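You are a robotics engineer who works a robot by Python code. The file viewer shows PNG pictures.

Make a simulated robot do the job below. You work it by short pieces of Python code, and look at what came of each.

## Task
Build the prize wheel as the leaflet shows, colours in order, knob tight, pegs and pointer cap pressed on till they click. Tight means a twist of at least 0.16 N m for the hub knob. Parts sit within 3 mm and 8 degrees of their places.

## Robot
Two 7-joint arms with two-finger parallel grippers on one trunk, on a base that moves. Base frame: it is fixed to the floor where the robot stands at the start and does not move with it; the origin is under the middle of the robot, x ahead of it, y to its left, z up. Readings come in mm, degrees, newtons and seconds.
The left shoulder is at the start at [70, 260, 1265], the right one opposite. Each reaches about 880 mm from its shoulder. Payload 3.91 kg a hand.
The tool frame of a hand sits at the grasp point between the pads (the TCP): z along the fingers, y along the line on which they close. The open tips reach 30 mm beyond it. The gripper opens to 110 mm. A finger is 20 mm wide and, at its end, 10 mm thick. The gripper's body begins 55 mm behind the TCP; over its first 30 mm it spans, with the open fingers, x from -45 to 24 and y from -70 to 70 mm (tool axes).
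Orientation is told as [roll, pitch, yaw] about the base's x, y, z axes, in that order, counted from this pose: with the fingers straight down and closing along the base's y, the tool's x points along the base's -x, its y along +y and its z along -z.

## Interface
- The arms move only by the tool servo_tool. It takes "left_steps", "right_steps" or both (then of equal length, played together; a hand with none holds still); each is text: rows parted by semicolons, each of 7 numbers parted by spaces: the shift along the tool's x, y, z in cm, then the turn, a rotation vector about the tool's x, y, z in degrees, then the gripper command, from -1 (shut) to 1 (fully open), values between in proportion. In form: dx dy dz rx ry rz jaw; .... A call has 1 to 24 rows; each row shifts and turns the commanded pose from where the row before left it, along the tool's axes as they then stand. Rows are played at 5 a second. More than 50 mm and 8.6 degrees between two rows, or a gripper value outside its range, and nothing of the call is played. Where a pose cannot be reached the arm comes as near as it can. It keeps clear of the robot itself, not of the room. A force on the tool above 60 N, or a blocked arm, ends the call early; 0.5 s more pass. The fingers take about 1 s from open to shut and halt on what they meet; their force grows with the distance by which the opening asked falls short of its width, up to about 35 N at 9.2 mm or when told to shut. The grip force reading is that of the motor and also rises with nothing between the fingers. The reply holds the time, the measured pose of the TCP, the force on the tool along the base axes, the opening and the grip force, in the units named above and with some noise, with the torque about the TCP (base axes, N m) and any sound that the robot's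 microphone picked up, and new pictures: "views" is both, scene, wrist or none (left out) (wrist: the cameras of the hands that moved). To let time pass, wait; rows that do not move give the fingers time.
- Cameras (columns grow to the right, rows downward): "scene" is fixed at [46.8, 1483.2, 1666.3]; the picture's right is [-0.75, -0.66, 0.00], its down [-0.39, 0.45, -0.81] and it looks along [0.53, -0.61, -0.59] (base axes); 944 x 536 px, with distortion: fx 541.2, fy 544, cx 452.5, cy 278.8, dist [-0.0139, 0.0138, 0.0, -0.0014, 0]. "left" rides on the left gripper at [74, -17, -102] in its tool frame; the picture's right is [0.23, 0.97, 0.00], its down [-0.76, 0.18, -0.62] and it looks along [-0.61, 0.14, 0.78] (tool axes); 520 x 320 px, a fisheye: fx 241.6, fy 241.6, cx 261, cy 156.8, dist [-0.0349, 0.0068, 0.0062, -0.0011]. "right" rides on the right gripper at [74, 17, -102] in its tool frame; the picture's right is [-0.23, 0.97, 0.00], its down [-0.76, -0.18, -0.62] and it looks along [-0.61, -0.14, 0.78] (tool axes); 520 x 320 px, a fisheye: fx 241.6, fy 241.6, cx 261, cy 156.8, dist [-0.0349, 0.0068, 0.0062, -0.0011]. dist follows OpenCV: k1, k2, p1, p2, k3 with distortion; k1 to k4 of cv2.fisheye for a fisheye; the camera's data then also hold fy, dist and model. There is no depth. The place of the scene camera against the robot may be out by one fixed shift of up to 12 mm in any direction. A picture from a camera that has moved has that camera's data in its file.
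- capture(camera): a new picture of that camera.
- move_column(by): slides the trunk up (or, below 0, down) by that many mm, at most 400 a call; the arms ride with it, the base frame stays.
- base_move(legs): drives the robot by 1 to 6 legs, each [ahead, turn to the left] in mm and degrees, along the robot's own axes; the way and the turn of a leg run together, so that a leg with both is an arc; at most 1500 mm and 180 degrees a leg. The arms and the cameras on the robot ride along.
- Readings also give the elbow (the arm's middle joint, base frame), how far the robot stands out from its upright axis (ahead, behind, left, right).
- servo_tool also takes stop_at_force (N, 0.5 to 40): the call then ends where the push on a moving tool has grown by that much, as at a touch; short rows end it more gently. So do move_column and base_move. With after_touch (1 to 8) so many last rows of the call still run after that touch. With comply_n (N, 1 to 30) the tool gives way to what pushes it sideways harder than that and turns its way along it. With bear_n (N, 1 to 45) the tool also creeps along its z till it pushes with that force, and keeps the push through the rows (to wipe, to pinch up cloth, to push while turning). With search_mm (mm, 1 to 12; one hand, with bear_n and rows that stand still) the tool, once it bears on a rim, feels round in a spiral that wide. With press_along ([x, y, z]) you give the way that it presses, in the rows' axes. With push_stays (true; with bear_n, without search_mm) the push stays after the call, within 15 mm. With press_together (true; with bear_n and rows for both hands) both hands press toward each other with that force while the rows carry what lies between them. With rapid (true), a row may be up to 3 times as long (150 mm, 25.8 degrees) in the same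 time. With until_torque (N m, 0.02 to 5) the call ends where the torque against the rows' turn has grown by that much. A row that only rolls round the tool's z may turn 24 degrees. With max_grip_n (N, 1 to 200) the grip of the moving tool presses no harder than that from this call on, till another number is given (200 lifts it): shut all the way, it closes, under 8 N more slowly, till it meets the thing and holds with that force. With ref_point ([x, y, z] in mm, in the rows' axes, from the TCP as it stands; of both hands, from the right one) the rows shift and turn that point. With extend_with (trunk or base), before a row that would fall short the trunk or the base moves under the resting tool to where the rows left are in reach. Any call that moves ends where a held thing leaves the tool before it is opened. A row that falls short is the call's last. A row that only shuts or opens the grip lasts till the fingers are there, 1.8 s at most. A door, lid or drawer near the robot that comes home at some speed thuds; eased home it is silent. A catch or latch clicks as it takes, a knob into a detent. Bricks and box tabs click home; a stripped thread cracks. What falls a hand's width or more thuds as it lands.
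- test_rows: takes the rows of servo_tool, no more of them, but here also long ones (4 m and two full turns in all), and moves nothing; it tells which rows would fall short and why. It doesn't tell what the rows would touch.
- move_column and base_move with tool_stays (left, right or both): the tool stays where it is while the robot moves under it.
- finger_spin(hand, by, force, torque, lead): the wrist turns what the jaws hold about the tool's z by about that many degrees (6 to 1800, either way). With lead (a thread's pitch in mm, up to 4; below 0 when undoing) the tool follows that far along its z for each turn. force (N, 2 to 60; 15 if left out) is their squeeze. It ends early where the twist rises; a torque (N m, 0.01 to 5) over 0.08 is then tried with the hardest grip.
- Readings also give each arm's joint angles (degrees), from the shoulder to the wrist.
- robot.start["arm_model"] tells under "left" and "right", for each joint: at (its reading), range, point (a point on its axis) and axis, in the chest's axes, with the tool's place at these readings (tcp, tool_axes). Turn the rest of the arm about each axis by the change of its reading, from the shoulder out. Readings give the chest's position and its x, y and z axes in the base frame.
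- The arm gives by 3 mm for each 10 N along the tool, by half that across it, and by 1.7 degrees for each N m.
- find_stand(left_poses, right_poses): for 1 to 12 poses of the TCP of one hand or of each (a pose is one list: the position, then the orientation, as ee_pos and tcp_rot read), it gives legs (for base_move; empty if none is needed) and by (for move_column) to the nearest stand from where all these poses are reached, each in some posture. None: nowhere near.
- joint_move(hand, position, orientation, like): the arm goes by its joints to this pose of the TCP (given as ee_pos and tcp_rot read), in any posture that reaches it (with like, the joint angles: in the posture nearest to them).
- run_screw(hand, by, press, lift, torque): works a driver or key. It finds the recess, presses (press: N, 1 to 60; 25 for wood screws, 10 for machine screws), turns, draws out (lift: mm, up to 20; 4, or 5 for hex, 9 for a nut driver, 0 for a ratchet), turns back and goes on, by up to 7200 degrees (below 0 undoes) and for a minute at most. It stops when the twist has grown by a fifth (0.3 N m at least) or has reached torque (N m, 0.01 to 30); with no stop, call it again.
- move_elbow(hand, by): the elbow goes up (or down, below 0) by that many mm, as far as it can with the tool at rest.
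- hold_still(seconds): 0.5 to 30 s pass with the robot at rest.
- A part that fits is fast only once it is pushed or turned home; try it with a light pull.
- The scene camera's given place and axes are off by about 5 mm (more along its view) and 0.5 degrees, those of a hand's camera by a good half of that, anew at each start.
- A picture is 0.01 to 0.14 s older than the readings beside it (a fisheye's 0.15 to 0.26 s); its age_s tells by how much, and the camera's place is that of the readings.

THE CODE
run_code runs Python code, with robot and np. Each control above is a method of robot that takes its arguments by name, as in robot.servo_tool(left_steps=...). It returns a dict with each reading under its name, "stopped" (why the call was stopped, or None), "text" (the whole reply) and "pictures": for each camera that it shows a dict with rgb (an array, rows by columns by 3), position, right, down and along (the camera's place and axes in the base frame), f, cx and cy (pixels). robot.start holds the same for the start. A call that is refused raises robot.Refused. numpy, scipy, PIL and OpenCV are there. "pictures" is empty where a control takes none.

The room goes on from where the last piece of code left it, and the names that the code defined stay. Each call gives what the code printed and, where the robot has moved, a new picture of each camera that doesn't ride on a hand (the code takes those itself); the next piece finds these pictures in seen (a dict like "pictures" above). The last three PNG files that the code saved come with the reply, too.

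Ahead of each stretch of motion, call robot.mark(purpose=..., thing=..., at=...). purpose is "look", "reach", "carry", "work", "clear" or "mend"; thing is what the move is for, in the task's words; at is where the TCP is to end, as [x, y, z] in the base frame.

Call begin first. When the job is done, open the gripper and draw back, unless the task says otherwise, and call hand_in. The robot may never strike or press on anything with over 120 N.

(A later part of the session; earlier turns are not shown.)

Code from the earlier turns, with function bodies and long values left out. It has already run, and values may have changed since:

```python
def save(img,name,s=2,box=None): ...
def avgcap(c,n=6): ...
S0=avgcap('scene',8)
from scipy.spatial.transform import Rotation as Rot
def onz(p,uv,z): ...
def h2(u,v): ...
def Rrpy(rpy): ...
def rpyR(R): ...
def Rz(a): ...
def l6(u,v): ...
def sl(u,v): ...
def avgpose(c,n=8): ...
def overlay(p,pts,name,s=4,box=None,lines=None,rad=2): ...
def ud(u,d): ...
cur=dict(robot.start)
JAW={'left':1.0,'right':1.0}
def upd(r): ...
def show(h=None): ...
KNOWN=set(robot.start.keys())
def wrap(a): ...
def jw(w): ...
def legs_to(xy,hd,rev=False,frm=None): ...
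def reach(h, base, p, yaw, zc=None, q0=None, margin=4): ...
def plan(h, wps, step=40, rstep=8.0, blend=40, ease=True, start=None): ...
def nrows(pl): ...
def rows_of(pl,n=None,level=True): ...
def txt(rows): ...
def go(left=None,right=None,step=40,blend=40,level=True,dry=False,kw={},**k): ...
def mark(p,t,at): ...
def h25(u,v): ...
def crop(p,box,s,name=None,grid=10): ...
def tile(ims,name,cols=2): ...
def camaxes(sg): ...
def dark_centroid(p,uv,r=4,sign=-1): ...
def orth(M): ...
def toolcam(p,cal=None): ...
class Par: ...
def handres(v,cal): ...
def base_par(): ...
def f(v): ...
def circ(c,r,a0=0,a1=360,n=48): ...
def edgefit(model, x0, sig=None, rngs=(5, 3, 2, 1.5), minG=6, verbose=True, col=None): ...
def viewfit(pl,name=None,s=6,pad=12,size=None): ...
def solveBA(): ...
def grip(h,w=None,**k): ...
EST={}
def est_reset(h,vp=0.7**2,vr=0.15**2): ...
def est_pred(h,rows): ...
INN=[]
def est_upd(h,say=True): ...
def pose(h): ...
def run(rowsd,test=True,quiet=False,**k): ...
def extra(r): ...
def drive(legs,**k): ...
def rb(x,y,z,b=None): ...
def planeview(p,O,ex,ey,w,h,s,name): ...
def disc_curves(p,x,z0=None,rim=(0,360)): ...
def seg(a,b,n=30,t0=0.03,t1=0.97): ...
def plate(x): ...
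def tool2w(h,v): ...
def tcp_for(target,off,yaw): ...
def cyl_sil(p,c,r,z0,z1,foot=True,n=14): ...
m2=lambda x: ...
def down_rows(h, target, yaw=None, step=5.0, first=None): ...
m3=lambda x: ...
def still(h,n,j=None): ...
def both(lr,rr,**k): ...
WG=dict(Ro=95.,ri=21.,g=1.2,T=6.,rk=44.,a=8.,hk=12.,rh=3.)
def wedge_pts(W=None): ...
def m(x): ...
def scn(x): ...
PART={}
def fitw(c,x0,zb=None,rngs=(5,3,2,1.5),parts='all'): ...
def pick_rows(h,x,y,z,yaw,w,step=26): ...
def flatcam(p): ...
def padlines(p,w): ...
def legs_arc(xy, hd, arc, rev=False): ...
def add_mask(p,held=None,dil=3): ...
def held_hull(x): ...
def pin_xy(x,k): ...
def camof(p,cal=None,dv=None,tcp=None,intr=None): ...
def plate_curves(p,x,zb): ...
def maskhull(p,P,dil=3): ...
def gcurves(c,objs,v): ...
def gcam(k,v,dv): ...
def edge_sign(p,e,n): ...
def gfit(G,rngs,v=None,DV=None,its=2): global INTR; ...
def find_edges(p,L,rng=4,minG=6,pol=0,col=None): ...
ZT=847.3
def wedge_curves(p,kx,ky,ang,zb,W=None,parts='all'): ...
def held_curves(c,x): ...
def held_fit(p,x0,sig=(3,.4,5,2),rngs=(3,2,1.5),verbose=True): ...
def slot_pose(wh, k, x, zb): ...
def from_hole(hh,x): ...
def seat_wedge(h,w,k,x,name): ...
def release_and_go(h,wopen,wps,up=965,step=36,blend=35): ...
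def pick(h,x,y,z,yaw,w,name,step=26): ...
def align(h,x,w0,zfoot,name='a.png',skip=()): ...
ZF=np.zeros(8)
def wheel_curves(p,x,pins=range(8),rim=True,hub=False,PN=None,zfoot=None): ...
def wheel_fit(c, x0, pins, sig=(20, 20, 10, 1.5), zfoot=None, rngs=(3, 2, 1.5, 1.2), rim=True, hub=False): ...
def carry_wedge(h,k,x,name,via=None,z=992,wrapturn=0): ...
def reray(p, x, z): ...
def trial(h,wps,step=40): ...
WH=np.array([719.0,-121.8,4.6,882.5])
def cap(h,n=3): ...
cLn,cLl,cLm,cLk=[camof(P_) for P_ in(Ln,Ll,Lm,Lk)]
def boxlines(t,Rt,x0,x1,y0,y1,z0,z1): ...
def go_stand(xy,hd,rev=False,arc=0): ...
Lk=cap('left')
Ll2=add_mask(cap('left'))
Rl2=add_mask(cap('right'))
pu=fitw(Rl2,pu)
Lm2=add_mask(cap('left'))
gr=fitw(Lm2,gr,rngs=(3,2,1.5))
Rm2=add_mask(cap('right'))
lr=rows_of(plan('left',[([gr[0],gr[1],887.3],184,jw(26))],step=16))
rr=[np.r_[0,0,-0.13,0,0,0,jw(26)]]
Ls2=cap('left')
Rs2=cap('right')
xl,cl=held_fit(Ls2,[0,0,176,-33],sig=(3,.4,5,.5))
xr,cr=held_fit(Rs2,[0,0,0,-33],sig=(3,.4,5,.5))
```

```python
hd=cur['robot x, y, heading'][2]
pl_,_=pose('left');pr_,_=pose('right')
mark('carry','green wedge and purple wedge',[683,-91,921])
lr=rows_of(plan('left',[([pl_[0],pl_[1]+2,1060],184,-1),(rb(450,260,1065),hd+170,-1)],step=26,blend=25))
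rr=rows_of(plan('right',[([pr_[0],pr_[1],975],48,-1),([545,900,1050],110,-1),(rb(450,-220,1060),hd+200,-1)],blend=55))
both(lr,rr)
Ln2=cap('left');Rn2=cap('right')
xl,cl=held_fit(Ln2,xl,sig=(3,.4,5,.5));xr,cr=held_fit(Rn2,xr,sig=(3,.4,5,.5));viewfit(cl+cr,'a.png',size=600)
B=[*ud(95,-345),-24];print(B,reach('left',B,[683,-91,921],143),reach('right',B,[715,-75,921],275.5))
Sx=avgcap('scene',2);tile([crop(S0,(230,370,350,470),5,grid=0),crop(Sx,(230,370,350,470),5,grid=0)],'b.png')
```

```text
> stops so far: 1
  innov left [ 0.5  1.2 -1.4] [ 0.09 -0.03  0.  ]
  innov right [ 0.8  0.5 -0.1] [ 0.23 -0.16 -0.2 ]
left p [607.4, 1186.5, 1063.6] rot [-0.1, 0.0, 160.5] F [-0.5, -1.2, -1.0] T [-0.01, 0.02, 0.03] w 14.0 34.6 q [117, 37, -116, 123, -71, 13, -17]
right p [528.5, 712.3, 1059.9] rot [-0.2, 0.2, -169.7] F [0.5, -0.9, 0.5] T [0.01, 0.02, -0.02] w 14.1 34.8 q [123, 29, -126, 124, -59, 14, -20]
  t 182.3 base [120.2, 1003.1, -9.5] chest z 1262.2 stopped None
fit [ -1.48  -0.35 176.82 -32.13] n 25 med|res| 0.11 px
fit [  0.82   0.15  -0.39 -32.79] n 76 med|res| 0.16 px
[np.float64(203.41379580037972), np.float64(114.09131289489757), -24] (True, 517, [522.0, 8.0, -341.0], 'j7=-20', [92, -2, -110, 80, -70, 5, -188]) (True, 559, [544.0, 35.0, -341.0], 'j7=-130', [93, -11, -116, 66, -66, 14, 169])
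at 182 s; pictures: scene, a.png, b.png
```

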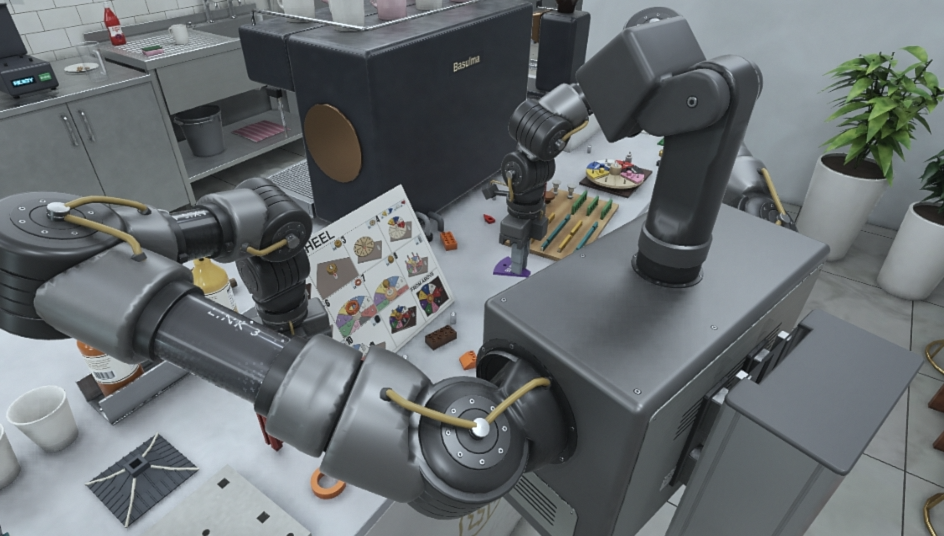

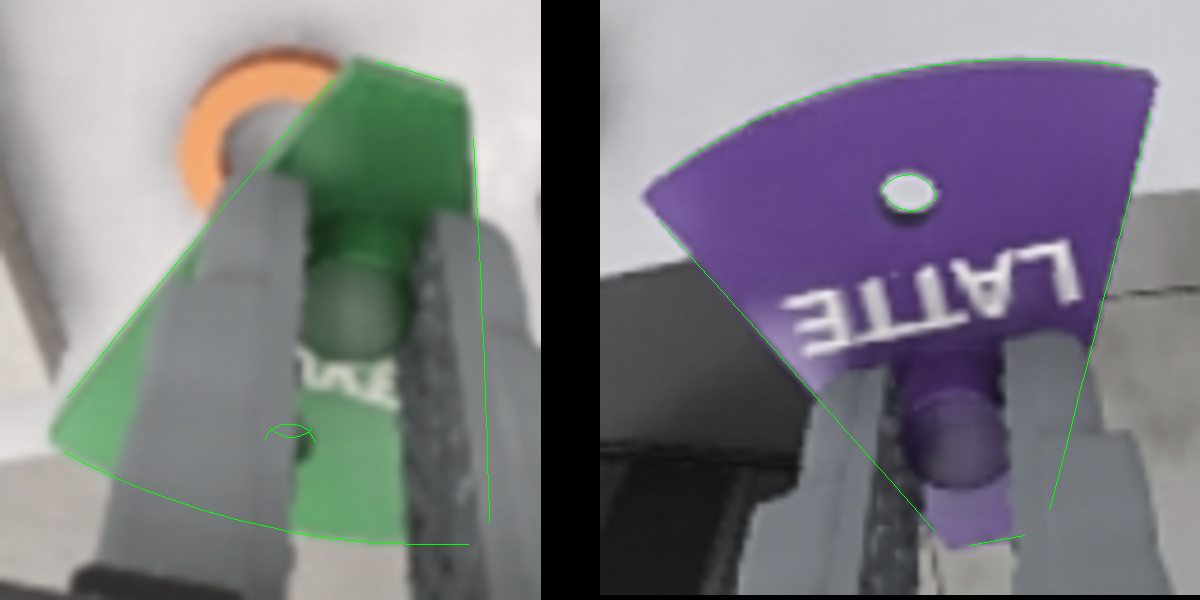

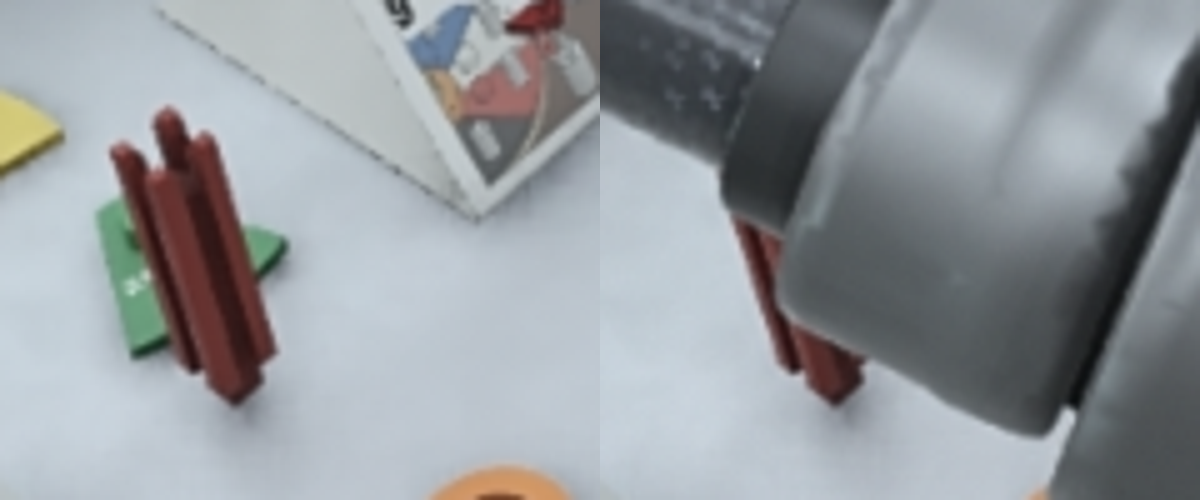

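```python
mark('carry','green wedge and purple wedge',[683,-91,921])
r=go_stand(B[:2],B[2])
Lo2=add_mask(cap('left'),held_hull(xl));Ro2=add_mask(cap('right'),held_hull(xr));tile([crop(P_,(0,0,520,320),1.45,grid=0) for P_ in(Lo2,Ro2)],'a.png')
w,cw=wheel_fit(Ro2,WH,range(8),zfoot=ZF,rngs=(8,5,3,2,1.5));viewfit(cw,'b.png',size=600)
```

```text
> stops so far: 1
  innov left [-0.8  2.2 -0. ] [-0.   -0.07 -0.1 ]
  innov right [-1.9  3.1  0.4] [-0.13  0.07 -0.28]
left p [433.2, 590.7, 1064.5] rot [-0.1, 0.0, 86.8] F [0.1, -0.4, -0.6] T [0.02, 0.02, 0.02] w 14.0 35.1 q [117, 37, -116, 123, -71, 13, -17]
right p [-44.5, 533.6, 1060.3] rot [0.0, 0.2, 116.5] F [-0.3, -0.2, 0.2] T [-0.02, 0.03, 0.03] w 14.1 35.2 q [123, 29, -126, 124, -59, 14, -20]
  t 186.2 base [121.4, 1004.0, -83.1] chest z 1262.2 stopped None
[[150.0, -1.7], [744.0, 0.0], [0.0, 60.8]]
  > stops so far: 1
  innov left [-1.1 -1.1 -0.3] [-0.05  0.03 -0.36]
  innov right [-2.6 -1.6  0. ] [ 0.14 -0.05 -0.24]
left p [724.8, 162.4, 1064.2] rot [0.0, 0.0, 144.4] F [0.0, 0.8, -0.3] T [0.01, 0.0, 0.02] w 14.0 35.0 q [117, 37, -116, 123, -71, 13, -17]
right p [517.9, -273.1, 1060.3] rot [-0.2, 0.2, 174.3] F [0.3, -0.6, 0.1] T [-0.01, -0.03, 0.01] w 14.1 35.3 q [123, 29, -126, 124, -59, 14, -20]
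  t 194.1 base [209.8, 119.0, -25.2] chest z 1263.0 stopped None
fit [ 717.47 -120.47    5.38  881.12] n 81 med|res| 0.14 px
at 194 s; pictures: scene, a.png, b.png
```

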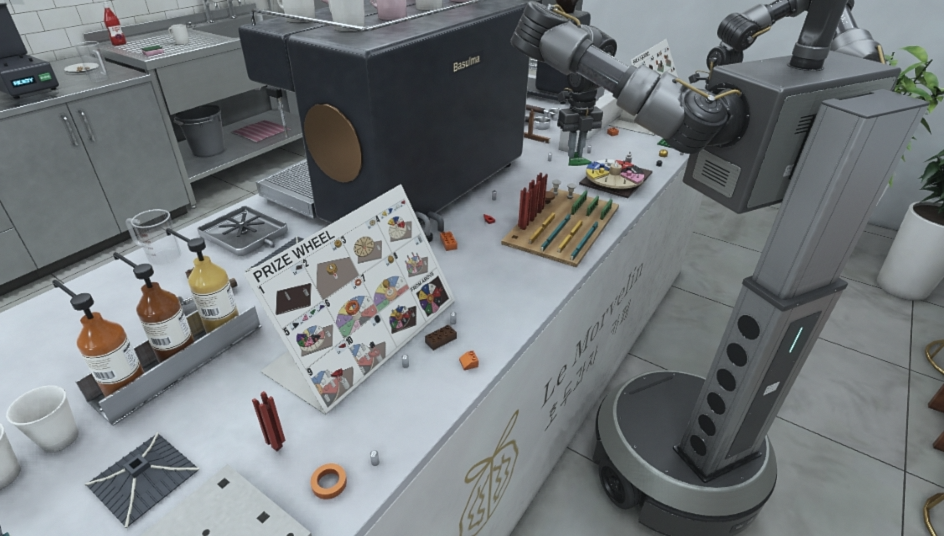

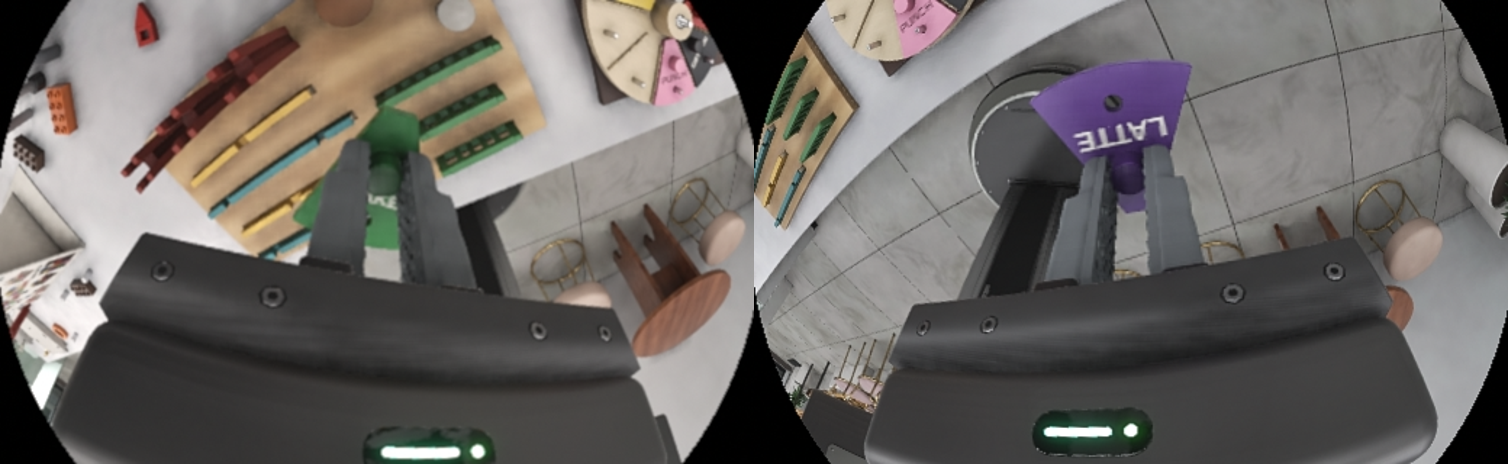

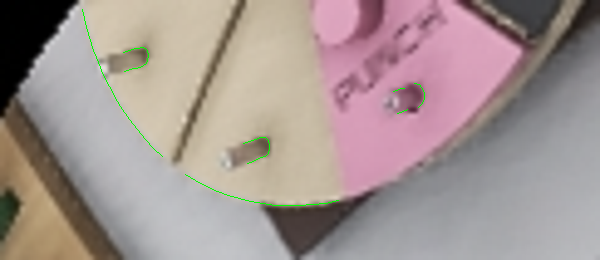

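```python
WH=np.array([718.3,-121.2,5.1,882.3])
t,yw=slot_pose(WH,3,xl,WH[3]+17.6+8)
mark('carry','green wedge',slot_pose(WH,3,xl,WH[3])[0])
run({'left':rows_of(plan('left',[([t[0]+3,t[1]+25,1015],yw,-1),(t,yw,-1)],step=32,blend=50))+still('left',2)})
Lp=cap('left');add_mask(Lp,held_hull(xl))
w,cw=wheel_fit(Lp,WH,range(8),zfoot=ZF,rngs=(5,3,2,1.5,1.2))
tile(viewfit(cw,size=900),'a.png',1)
def hole_world(h,x):
    t,Rt=pose(h);a=np.radians(x[2]);return t+Rt@np.array([x[0]+30.1*np.cos(a),-(x[1]+30.1*np.sin(a)),-x[3]])
x2,cl=held_fit(Lp,xl,sig=(2,.4,2,.3));print(hole_world('left',xl),hole_world('left',x2),pin_xy(w,3));viewfit(cl,'b.png',size=600)
```

```text
> left_mean force: [0.28, -0.29, -0.3]
  > right_mean force: [-0.22, -0.36, -0.16]
  > stops so far: 1
  innov left [-2.  -0.1 -1.2] [ 0.18 -0.26 -0.08]
left p [681.7, -91.8, 945.1] rot [-0.3, 0.1, 143.2] F [-0.3, -0.3, 0.5] T [0.02, 0.03, -0.01] w 14.0 34.9 q [99, -3, -117, 85, -64, 11, -14]
  t 197.0 base [209.8, 119.0, -25.3] chest z 1262.5 stopped None
fit [ 719.88 -121.9     5.44  883.1 ] n 111 med|res| 0.17 px
fit [ -1.48  -1.39 175.43 -32.2 ] n 22 med|res| 0.19 px
[658.06 -71.81 913.43] [657.91 -72.09 913.35] [660.52 -72.86]
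at 197 s; pictures: scene, a.png, b.png
```

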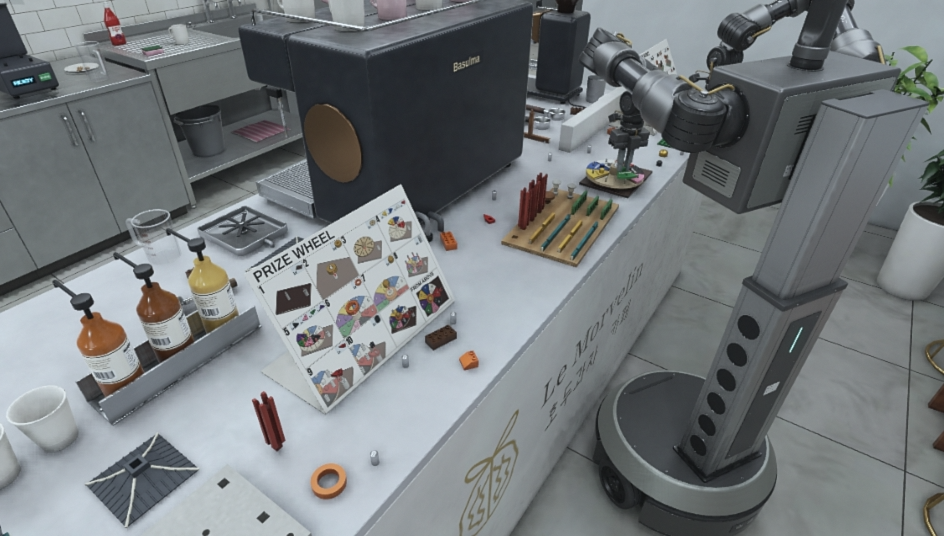

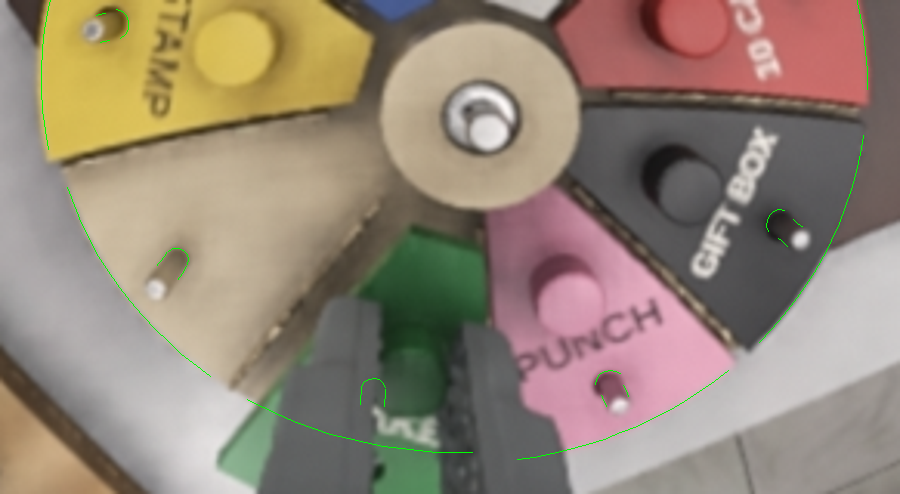

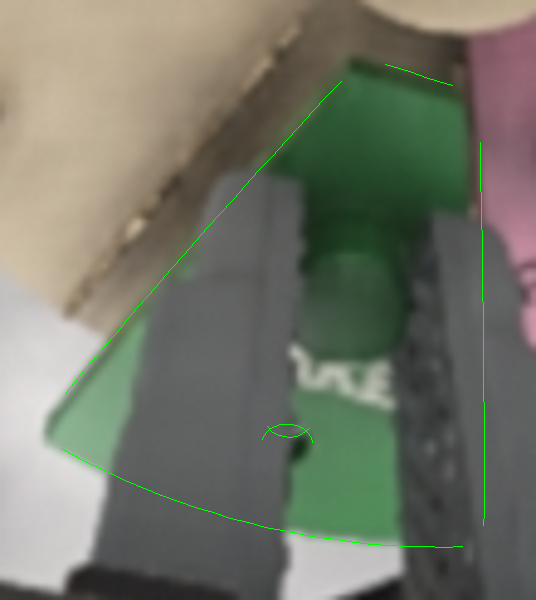

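```python
xl2=np.array([-1.6,-0.35,176.6,-32.3])
seat_wedge('left',w,3,xl2,'green wedge')
Lq=cap('left');save(Lq['rgb'],'l.png',2)
```

```text
> stops so far: 1
  > stopped in row 6 (left hand): the force on the tool changed by as much as was asked; the commanded pose now lies on the row's line, as far along as the tool got
left p [684.4, -94.3, 939.4] rot [-0.2, 0.0, 143.7] F [-0.2, -0.5, 0.9] T [0.01, 0.07, -0.03] w 14.0 35.1 q [98, -3, -117, 83, -64, 11, -15]
  t 198.8 base [209.8, 119.0, -25.3] chest z 1262.5 stopped stopped in row 6 (left hand): the force on the tool changed by as much as was asked; the commanded pose now lies on the row's line, as far along as the tool got
wedge underside 900.8 wheel top 883.1
at 199 s; pictures: scene, l.png
```

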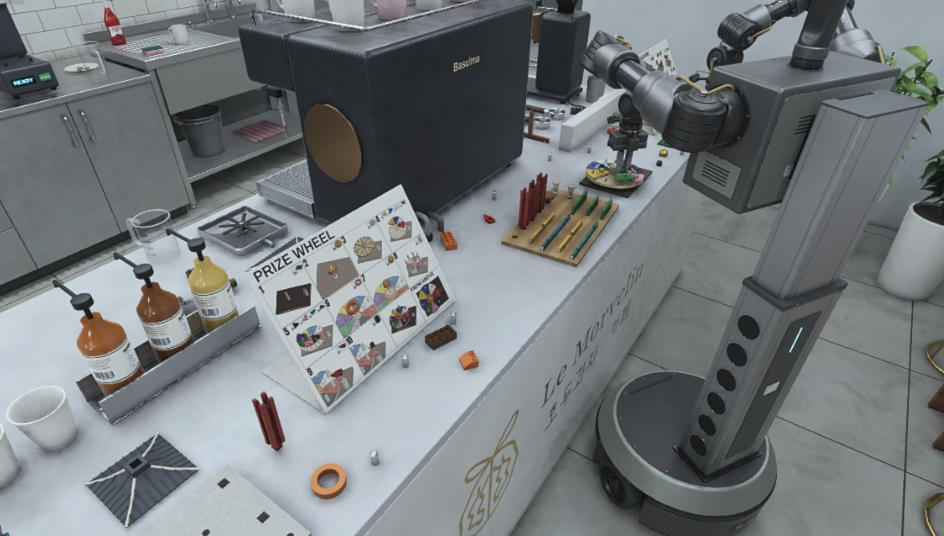

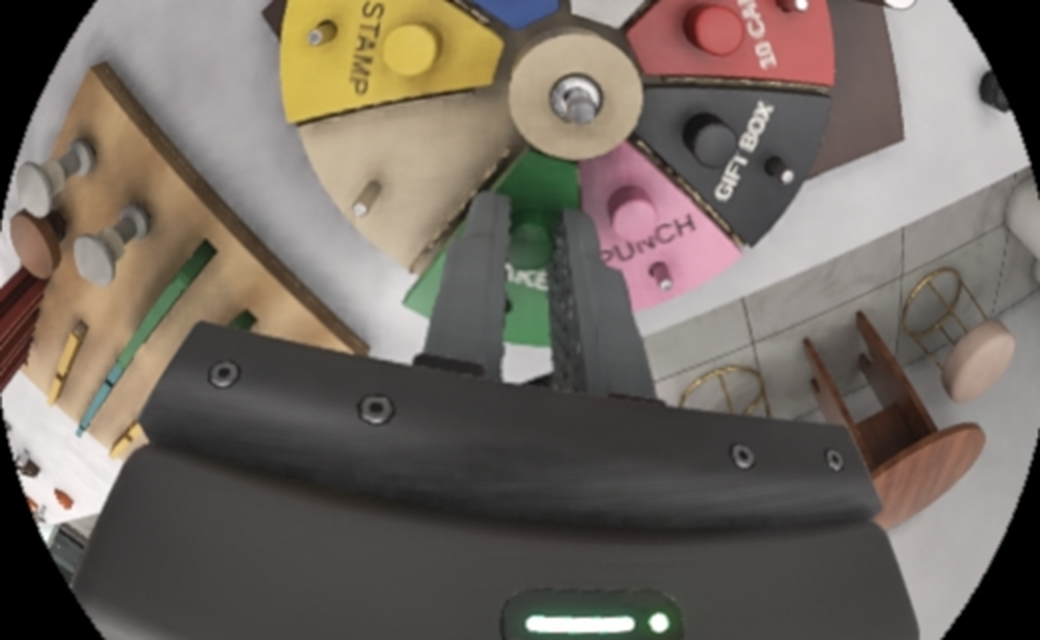

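```python
Lq=cap('left',6);add_mask(Lq,held_hull(xl2))
w,cw=wheel_fit(Lq,w,range(8),zfoot=ZF,rngs=(4,3,2,1.5,1.2),hub=True)
zc=w[3]+17.6+6.3-pose('left')[0][2];print('z by contact',zc)
def held_fit2(p,x0,sig):
    q=add_mask(dict(p),None,0);c=flatcam(q)
    def m(x):
        cs=wedge_curves(c,x[0],x[1],x[2],x[3]-WG['T'],parts='o');top=wedge_curves(c,x[0],x[1],x[2],x[3]-0.01,W=dict(WG,T=0.01),parts='o')
        return [cs[0],cs[1],cs[2],top[3]]
    x=edgefit(m,x0,sig=sig,rngs=(2,1.5,1.2));return x,m(x)
for P_ in(Ls2,Ln2,Lq):
    x2,cl=held_fit2(P_,[-1.5,-.3,176.6,zc],(2,.3,2,.05));print(hole_world('left',x2),pin_xy(w,3))
x3,_=held_fit2(Ln2,[-1.5,-.3,176.6,zc],(2,.3,2,3))
tile(viewfit(cw,size=700)+viewfit(cl,size=600),'a.png');crop(Lq,(235,130,285,185),12,'b.png')
```

```text
fit [ 717.8  -121.95    5.82  884.08] n 140 med|res| 0.18 px
z by contact -31.42404690123726
fit [ -0.82  -0.24 177.04 -31.42] n 29 med|res| 0.12 px
[660.35 -74.87 907.98] [658.12 -73.31]
fit [ -0.8   -0.3  177.07 -31.43] n 27 med|res| 0.15 px
[660.33 -74.94 907.98] [658.12 -73.31]
fit [ -0.26  -0.49 177.19 -31.42] n 32 med|res| 0.29 px
[660.61 -75.46 907.99] [658.12 -73.31]
fit [ -1.2   -0.33 176.92 -31.96] n 28 med|res| 0.15 px
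at 199 s; pictures: a.png, b.png
```

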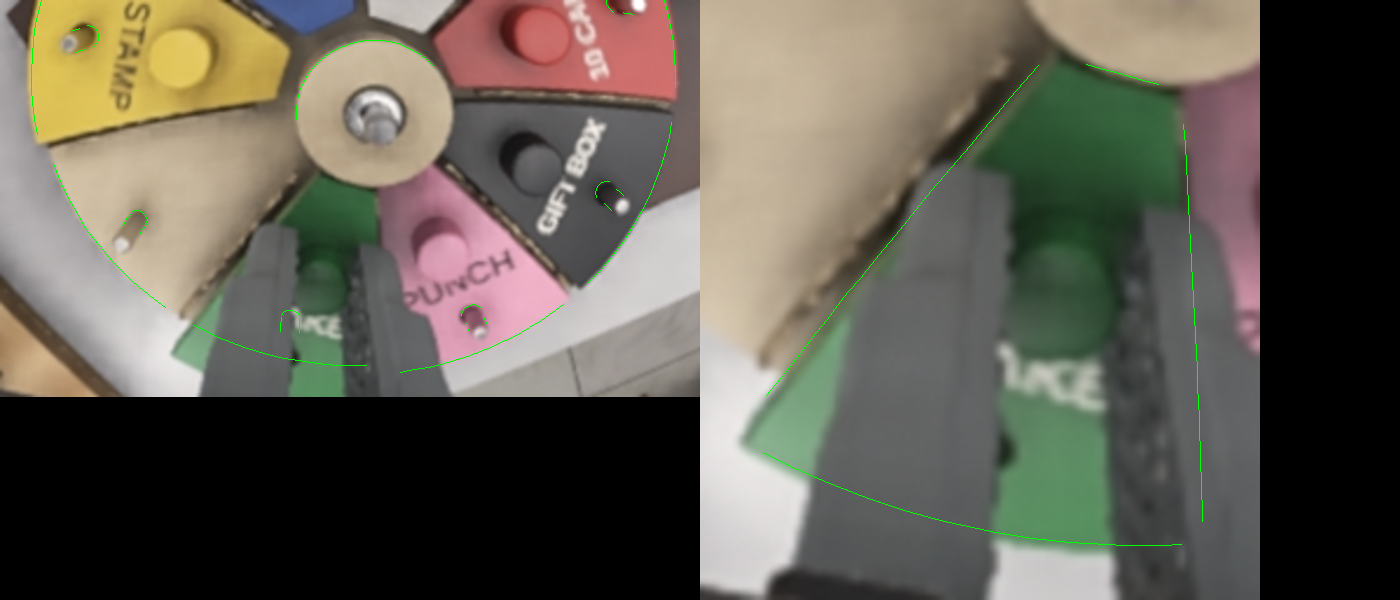

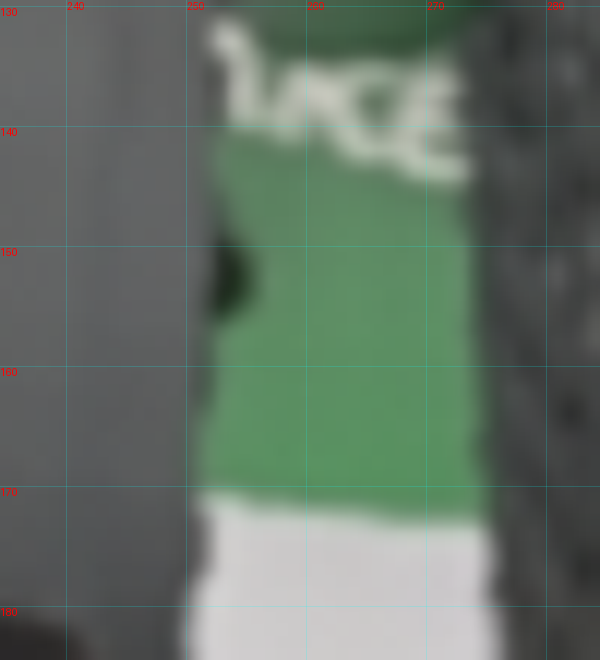

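```python
def mend_wedge(h,dxy,name,depth=20.5,dyaw=0):
    p,R=pose(h);yw=rpyR(R)[2]+dyaw;t1=p+[dxy[0],dxy[1],0.6]
    mark('mend',name,t1-[0,0,depth-2.5])
    rows=rows_of(plan(h,[(t1,yw,None)],step=5,ease=False),2,level=False)+still(h,1)+[np.r_[0,0,(depth+.6)/70,0,0,0,-1]]*7
    run({h:rows},stop_at_force=4);print('went down',round(p[2]-pose(h)[0][2],1))
mend_wedge('left',[-1.9,1.45],'green wedge')
Lq=cap('left');save(Lq['rgb'],'l.png',2)
```

```text
> stops so far: 1
  > stopped in row 10 (left hand): the force on the tool changed by as much as was asked; the commanded pose now lies on the row's line, as far along as the tool got
left p [683.9, -92.4, 922.0] rot [-0.2, 0.1, 143.7] F [0.3, -0.8, 0.4] T [0.02, -0.02, 0.02] w 14.0 34.8 q [96, -3, -118, 82, -63, 10, -15]
  t 201.4 base [209.8, 119.0, -25.3] chest z 1262.5 stopped stopped in row 10 (left hand): the force on the tool changed by as much as was asked; the commanded pose now lies on the row's line, as far along as the tool got
went down 17.4
at 201 s; pictures: scene, l.png
```

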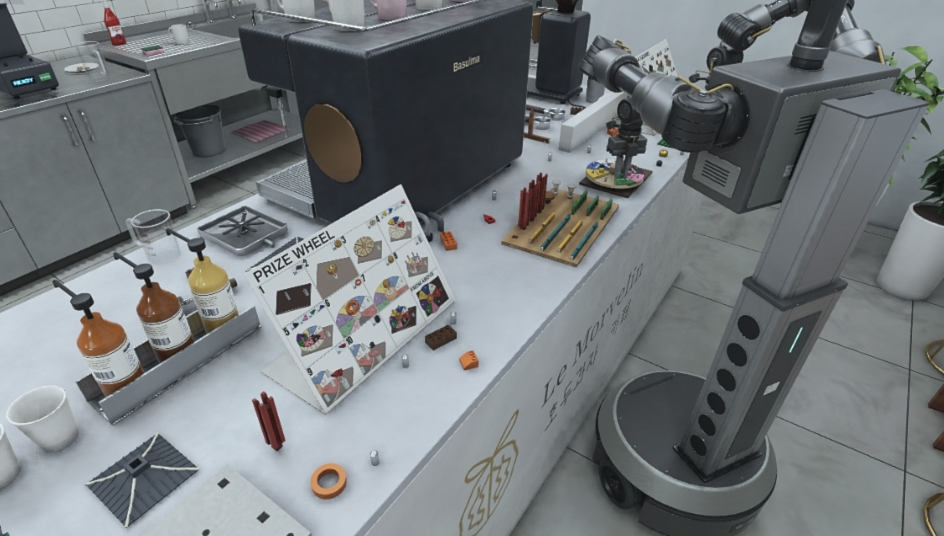

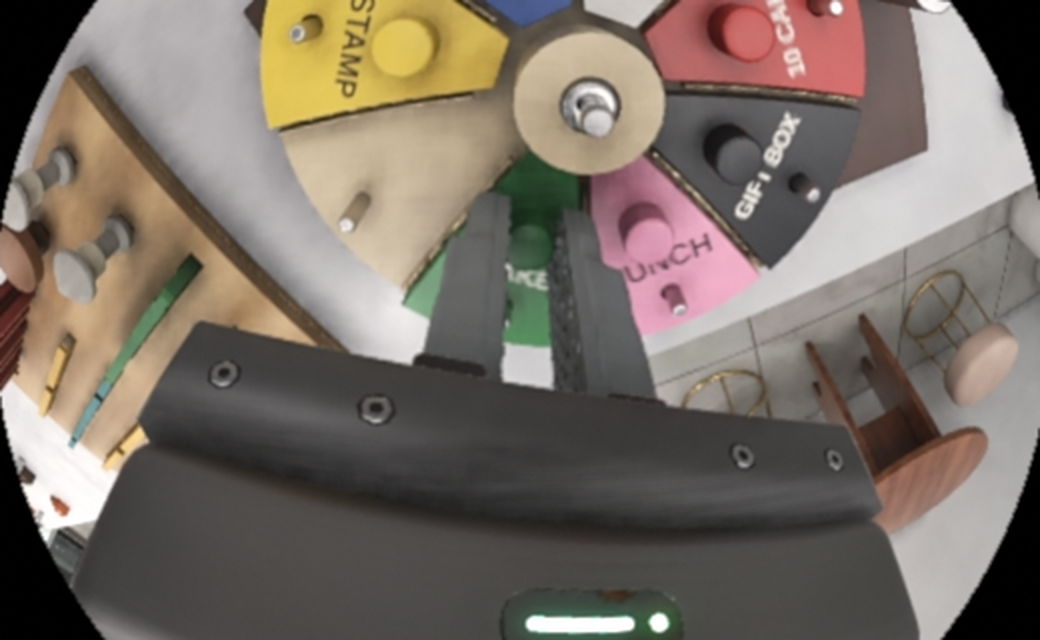

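```python
ZF[3]=6.3;WH=np.array([718.8,-121.5,5.7,882.8])
mark('clear','green wedge',rb(450,300,1060))
lr=release_and_go('left',22,[([700,20,1050],146,jw(50)),(rb(450,300,1060),150,jw(80))],up=985,blend=45,step=40)
t,yw=slot_pose(WH,2,xr,WH[3]+17.6+6)
rr=still('right',3)+rows_of(plan('right',[([640,-170,1045],235,-1),([t[0]-8,t[1]-10,1000],yw-4,-1),(t,yw,-1)],step=34,blend=50))+still('right',2)
mark('carry','purple wedge',slot_pose(WH,2,xr,WH[3])[0])
both(lr,rr)
Rp,w,xr2=align('right',xr,WH,ZF)
```

```text
> left_mean force: [0.09, 0.25, 0.07]
  > right_mean force: [-0.09, -0.09, -0.35]
  > stops so far: 1
  innov left [ 0.  -0.1 -0.2] [0. 0. 0.]
  > left_mean force: [-0.25, -0.14, -0.28]
  > right_mean force: [0.29, -0.01, -0.49]
  > stops so far: 1
  innov left [-0.5  1.  -0.5] [ 0.01  0.22 -0.2 ]
  innov right [-1.8  3.1 -0.4] [ 0.23 -0.28 -0.29]
  (estimate reset) right
left p [744.3, 198.9, 1059.5] rot [0.1, -0.2, 149.8] F [0.0, -0.2, 0.5] T [0.01, 0.03, 0.02] w 80.2 0.1 q [118, 43, -118, 122, -72, 13, -19]
right p [712.6, -72.5, 945.1] rot [0.3, 0.2, -84.2] F [0.8, -0.4, -0.5] T [-0.02, 0.01, -0.02] w 14.1 34.6 q [101, -13, -125, 72, -57, 21, -123]
  t 206.2 base [209.8, 119.0, -25.3] chest z 1261.3 stopped None
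fit [ 718.16 -120.53    4.55  883.42] n 93 med|res| 0.18 px
fit [  0.87   0.64  -1.19 -32.89] n 70 med|res| 0.37 px
fit [31.06 -0.21  3.81] n 30 med|res| 0.15 px
hole by outline [30.92 -0.06] by hole [31.06 -0.21  3.81]
hole world [709.83 -41.45 912.42] pin 2 [712.05 -43.78]
at 206 s; pictures: scene, a.png
```

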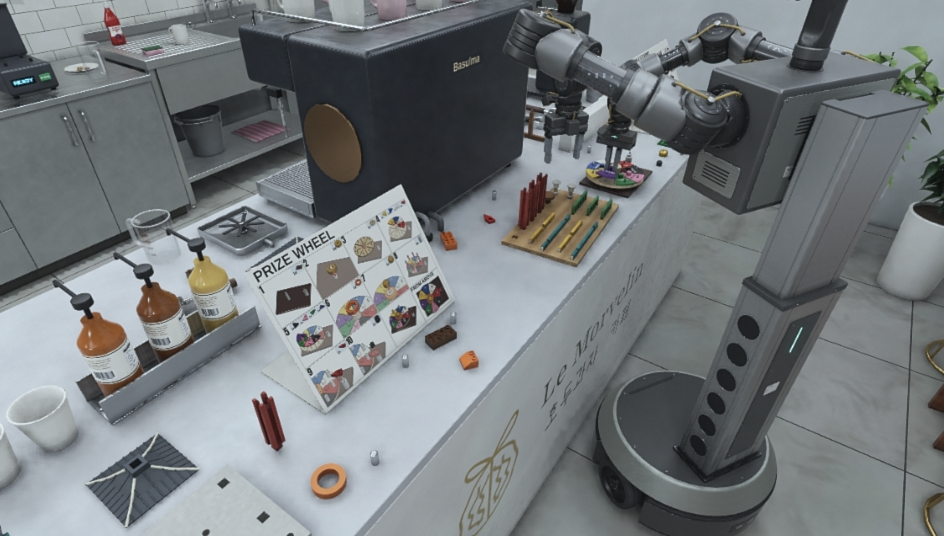

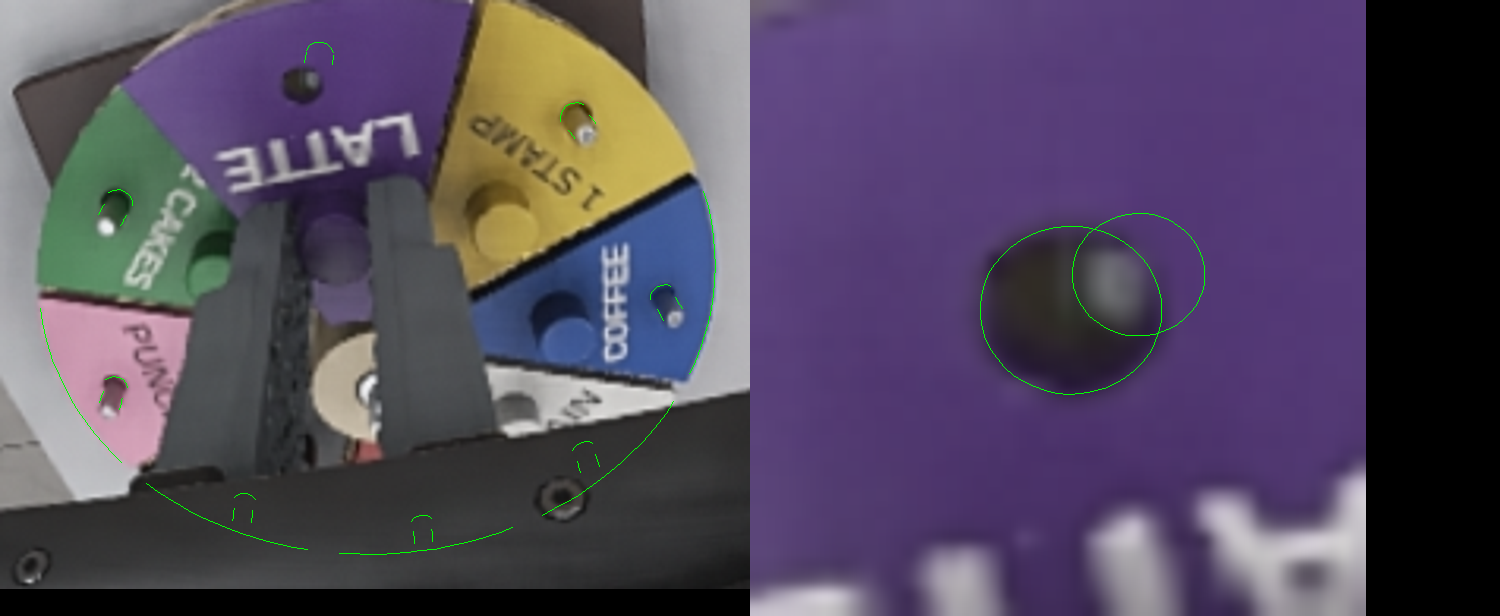

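```python
t1,yw=slot_pose(w,2,xr2,w[3]+17.6+2.5);print('move',t1-pose('right')[0],yw-rpyR(pose('right')[1])[2])
run({'right':rows_of(plan('right',[(t1,yw,None)],step=5,ease=False),2)+still('right',1)})
Rp,w,xr3=align('right',xr2,w,ZF)
```

```text
move [ 1.92 -2.24 -2.49] -0.8585716265627212
  > stops so far: 1
  innov right [ 2.1 -2.9 -0. ] [-0.32  0.27  0.06]
right p [716.6, -77.6, 942.6] rot [-0.3, -0.3, -85.0] F [-0.4, -0.3, -0.6] T [0.01, -0.03, 0.0] w 14.1 35.2 q [99, -12, -122, 70, -61, 20, -126]
  t 207.0 base [209.8, 119.0, -25.3] chest z 1259.5 stopped None
fit [ 718.57 -122.17    4.28  882.7 ] n 90 med|res| 0.22 px
fit [  0.63   0.24  -0.64 -32.99] n 71 med|res| 0.26 px
fit [31.   -0.25  3.77] n 30 med|res| 0.13 px
hole by outline [31.06 -0.21] by hole [31.   -0.25  3.77]
hole world [713.06 -45.37 909.73] pin 2 [712.83 -45.38]
at 207 s; pictures: scene, a.png
```

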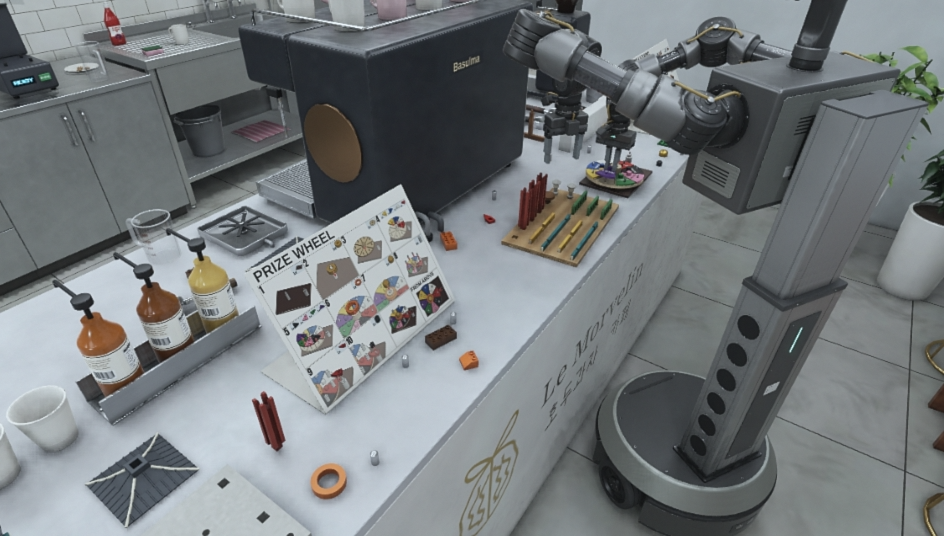

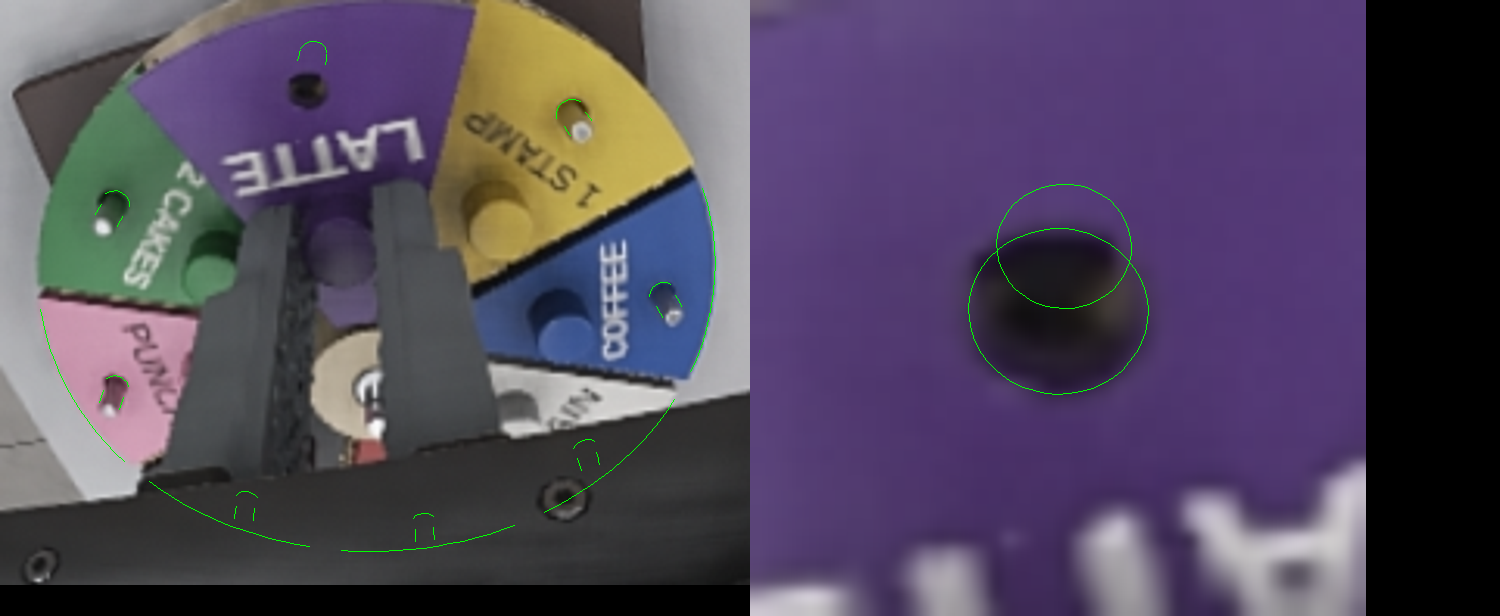

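```python
import re
def est_upd(h,say=True):
    p,R,vp,vr=EST[h];e=np.array(cur[h+'_ee_pos'])-p;er=np.degrees(Rot.from_matrix(Rrpy(cur[h+'_tcp_rot'])@R.T).as_rotvec())
    INN.append(np.r_[e,er]);NP,NR=1.2**2,.18**2
    if say: print('  innov',h,e.round(1),er.round(2))
    if np.abs(e).max()>4*np.sqrt(vp+NP) or np.abs(er).max()>4.5*np.sqrt(vr+NR): est_reset(h,NP,NR);print('  (estimate reset)',h);return
    if not say: NP*=4;NR*=4
    k=vp/(vp+NP);kr=vr/(vr+NR)
    EST[h]=[p+k*e,Rot.from_rotvec(np.radians(er*kr)).as_matrix()@R,vp*(1-k),vr*(1-kr)]
def extra(r):
    for l in r['text'].split('\n'):
        if l.split(':')[0] not in KNOWN and 'joints allow' not in l and 'stops so far' not in l and 'mean force' not in l and not l.startswith('stopped'): print('  >',l)
def run(rowsd,test=True,quiet=False,**k):
    n=len(next(iter(rowsd.values())))
    m=int(np.ceil(n/24));c=int(np.ceil(n/m))
    for i in range(0,n,c):
        part={h:rr[i:i+c] for h,rr in rowsd.items()}
        if test:
            t=robot.test_rows(**{h+'_steps':txt(r) for h,r in part.items()})
            if 'every row is in reach' not in t['text']: print('TEST:',t['text']);raise RuntimeError('not reachable')
        r=upd(robot.servo_tool(views='none',**{h+'_steps':txt(rr) for h,rr in part.items()},**k));extra(r)
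        for h in EST:
            if h in part:
                JAW[h]=float(part[h][-1][6]);mm=re.search(r'row (\d+)',r['stopped'] or '')
                if 'comply_n' in k or 'search_mm' in k or 'until_torque' in k or (r['stopped'] and not (mm and 'as much as was asked' in r['stopped'])): est_reset(h,1.2**2,.18**2);continue
                est_pred(h,part[h][:int(mm.group(1))] if r['stopped'] else part[h])
                if r['stopped'] or 'bear_n' in k: EST[h][0][2]=cur[h+'_ee_pos'][2];EST[h][2]+=.5
            est_upd(h,h in part)
        if r['stopped']: break
    if not quiet: show(list(rowsd)[0] if len(rowsd)==1 else None)
    return r
p,R=pose('right');d=pin_xy(w,2)-hole_world('right',xr3)[:2]
mark('carry','purple wedge',p-[0,0,20.7])
rows=[np.r_[R.T@np.array([d[0],d[1],-1])/10,0,0,0,-1]]+[np.r_[R.T@np.array([0,0,-3.3])/10,0,0,0,-1]]*7
run({'right':rows},stop_at_force=4);print('went down',p[2]-pose('right')[0][2])
Rq=cap('right');save(Rq['rgb'],'r.png',2)
```

```text
innov right [ 0.6 -2.1  0. ] [-0.05  0.04  0.03]
right p [715.9, -78.3, 921.6] rot [-0.2, -0.2, -85.0] F [-0.2, 0.4, 0.6] T [0.04, -0.06, 0.01] w 14.1 35.2 q [97, -13, -123, 68, -60, 19, -126]
  t 209.4 base [209.8, 119.0, -25.3] chest z 1259.5 stopped stopped in row 8 (right hand): the force on the tool changed by as much as was asked; the commanded pose now lies on the row's line, as far along as the tool got
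went down 21.005471061942103
at 209 s; pictures: scene, r.png
```

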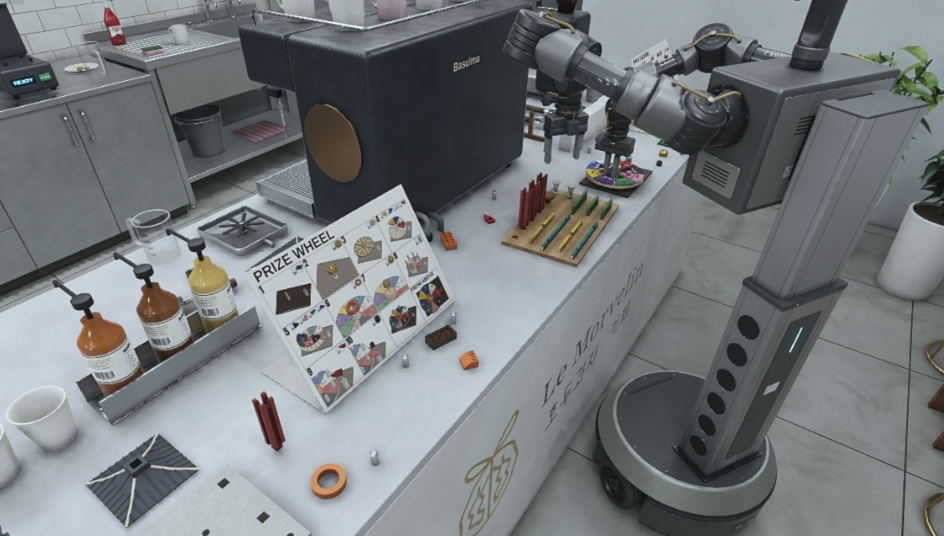

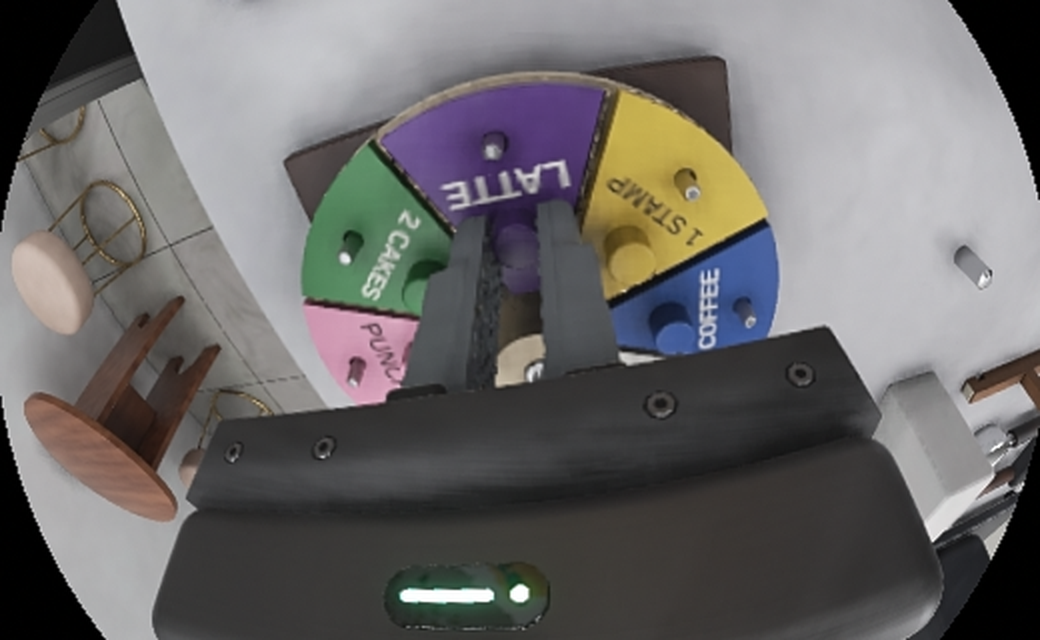

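```python
ZF[2]=6.3
mark('clear','purple wedge',rb(450,-200,1060))
grip('right',22,quiet=True)
p,R=pose('right')
rr=rows_of(plan('right',[([p[0],p[1],985],-85,jw(22)),([690,-130,1040],-120,jw(50)),(rb(450,-200,1060),160,jw(80))],step=40,blend=45))
run({'right':rr})
def ring_curves(p,x,Ro,Ri,H,zb):
    v=p['position'][:2]-np.array(x[:2]);a=np.degrees(np.arctan2(v[1],v[0]))
    return [(p,circ([x[0],x[1],zb+H],Ro,a+95,a+265,24)),(p,circ([x[0],x[1],zb+H],Ri,0,360,36)),(p,circ([x[0],x[1],zb],Ro,a-50,a+50,14)),(p,circ([x[0],x[1],zb+H],Ro,a-50,a+50,14))]
ZT=848.0
print(onz(cLk,h25(803,238),861),onz(Rl2,((1306-754)/1.45,208/1.45),861))
m=lambda x:ring_curves(cLk,x[:2],*x[4:7],ZT)+ring_curves(Rl2,x[2:4],*x[4:7],ZT)
x=edgefit(m,[*onz(cLk,h25(803,238),861)[0][:2],*onz(Rl2,((1306-754)/1.45,208/1.45),861)[0][:2],30,19,14],rngs=(4,3,2,1.5));RING=x
viewfit(m(x),'a.png',size=500)
tile([crop(Rm2,(360,90,415,150),9),crop(Rm2,(45,105,100,165),9),crop(Rl2,(330,65,385,115),9),crop(Lp if 0 else Rq,(465,110,510,155),11)],'b.png')
```

```text
innov right [ 0.6 -1.3 -0.3] [0.05 0.14 0.02]
  innov right [ 0.2 -1.4 -1.8] [0.03 0.09 0.1 ]
right p [531.4, -255.5, 1058.2] rot [0.0, -0.1, 160.1] F [0.6, 0.5, -0.6] T [-0.01, -0.01, 0.01] w 79.1 0.0 q [116, 29, -114, 122, -69, 13, -5]
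  t 213.8 base [209.8, 119.0, -25.3] chest z 1259.9 stopped None
[[ 548.22 1206.97  861.  ]] [[ 546.63 1202.67  861.  ]]
fit [ 547.23 1208.64  547.14 1199.61   29.17   18.31   12.8 ] n 129 med|res| 0.14 px
at 214 s; pictures: scene, a.png, b.png
```

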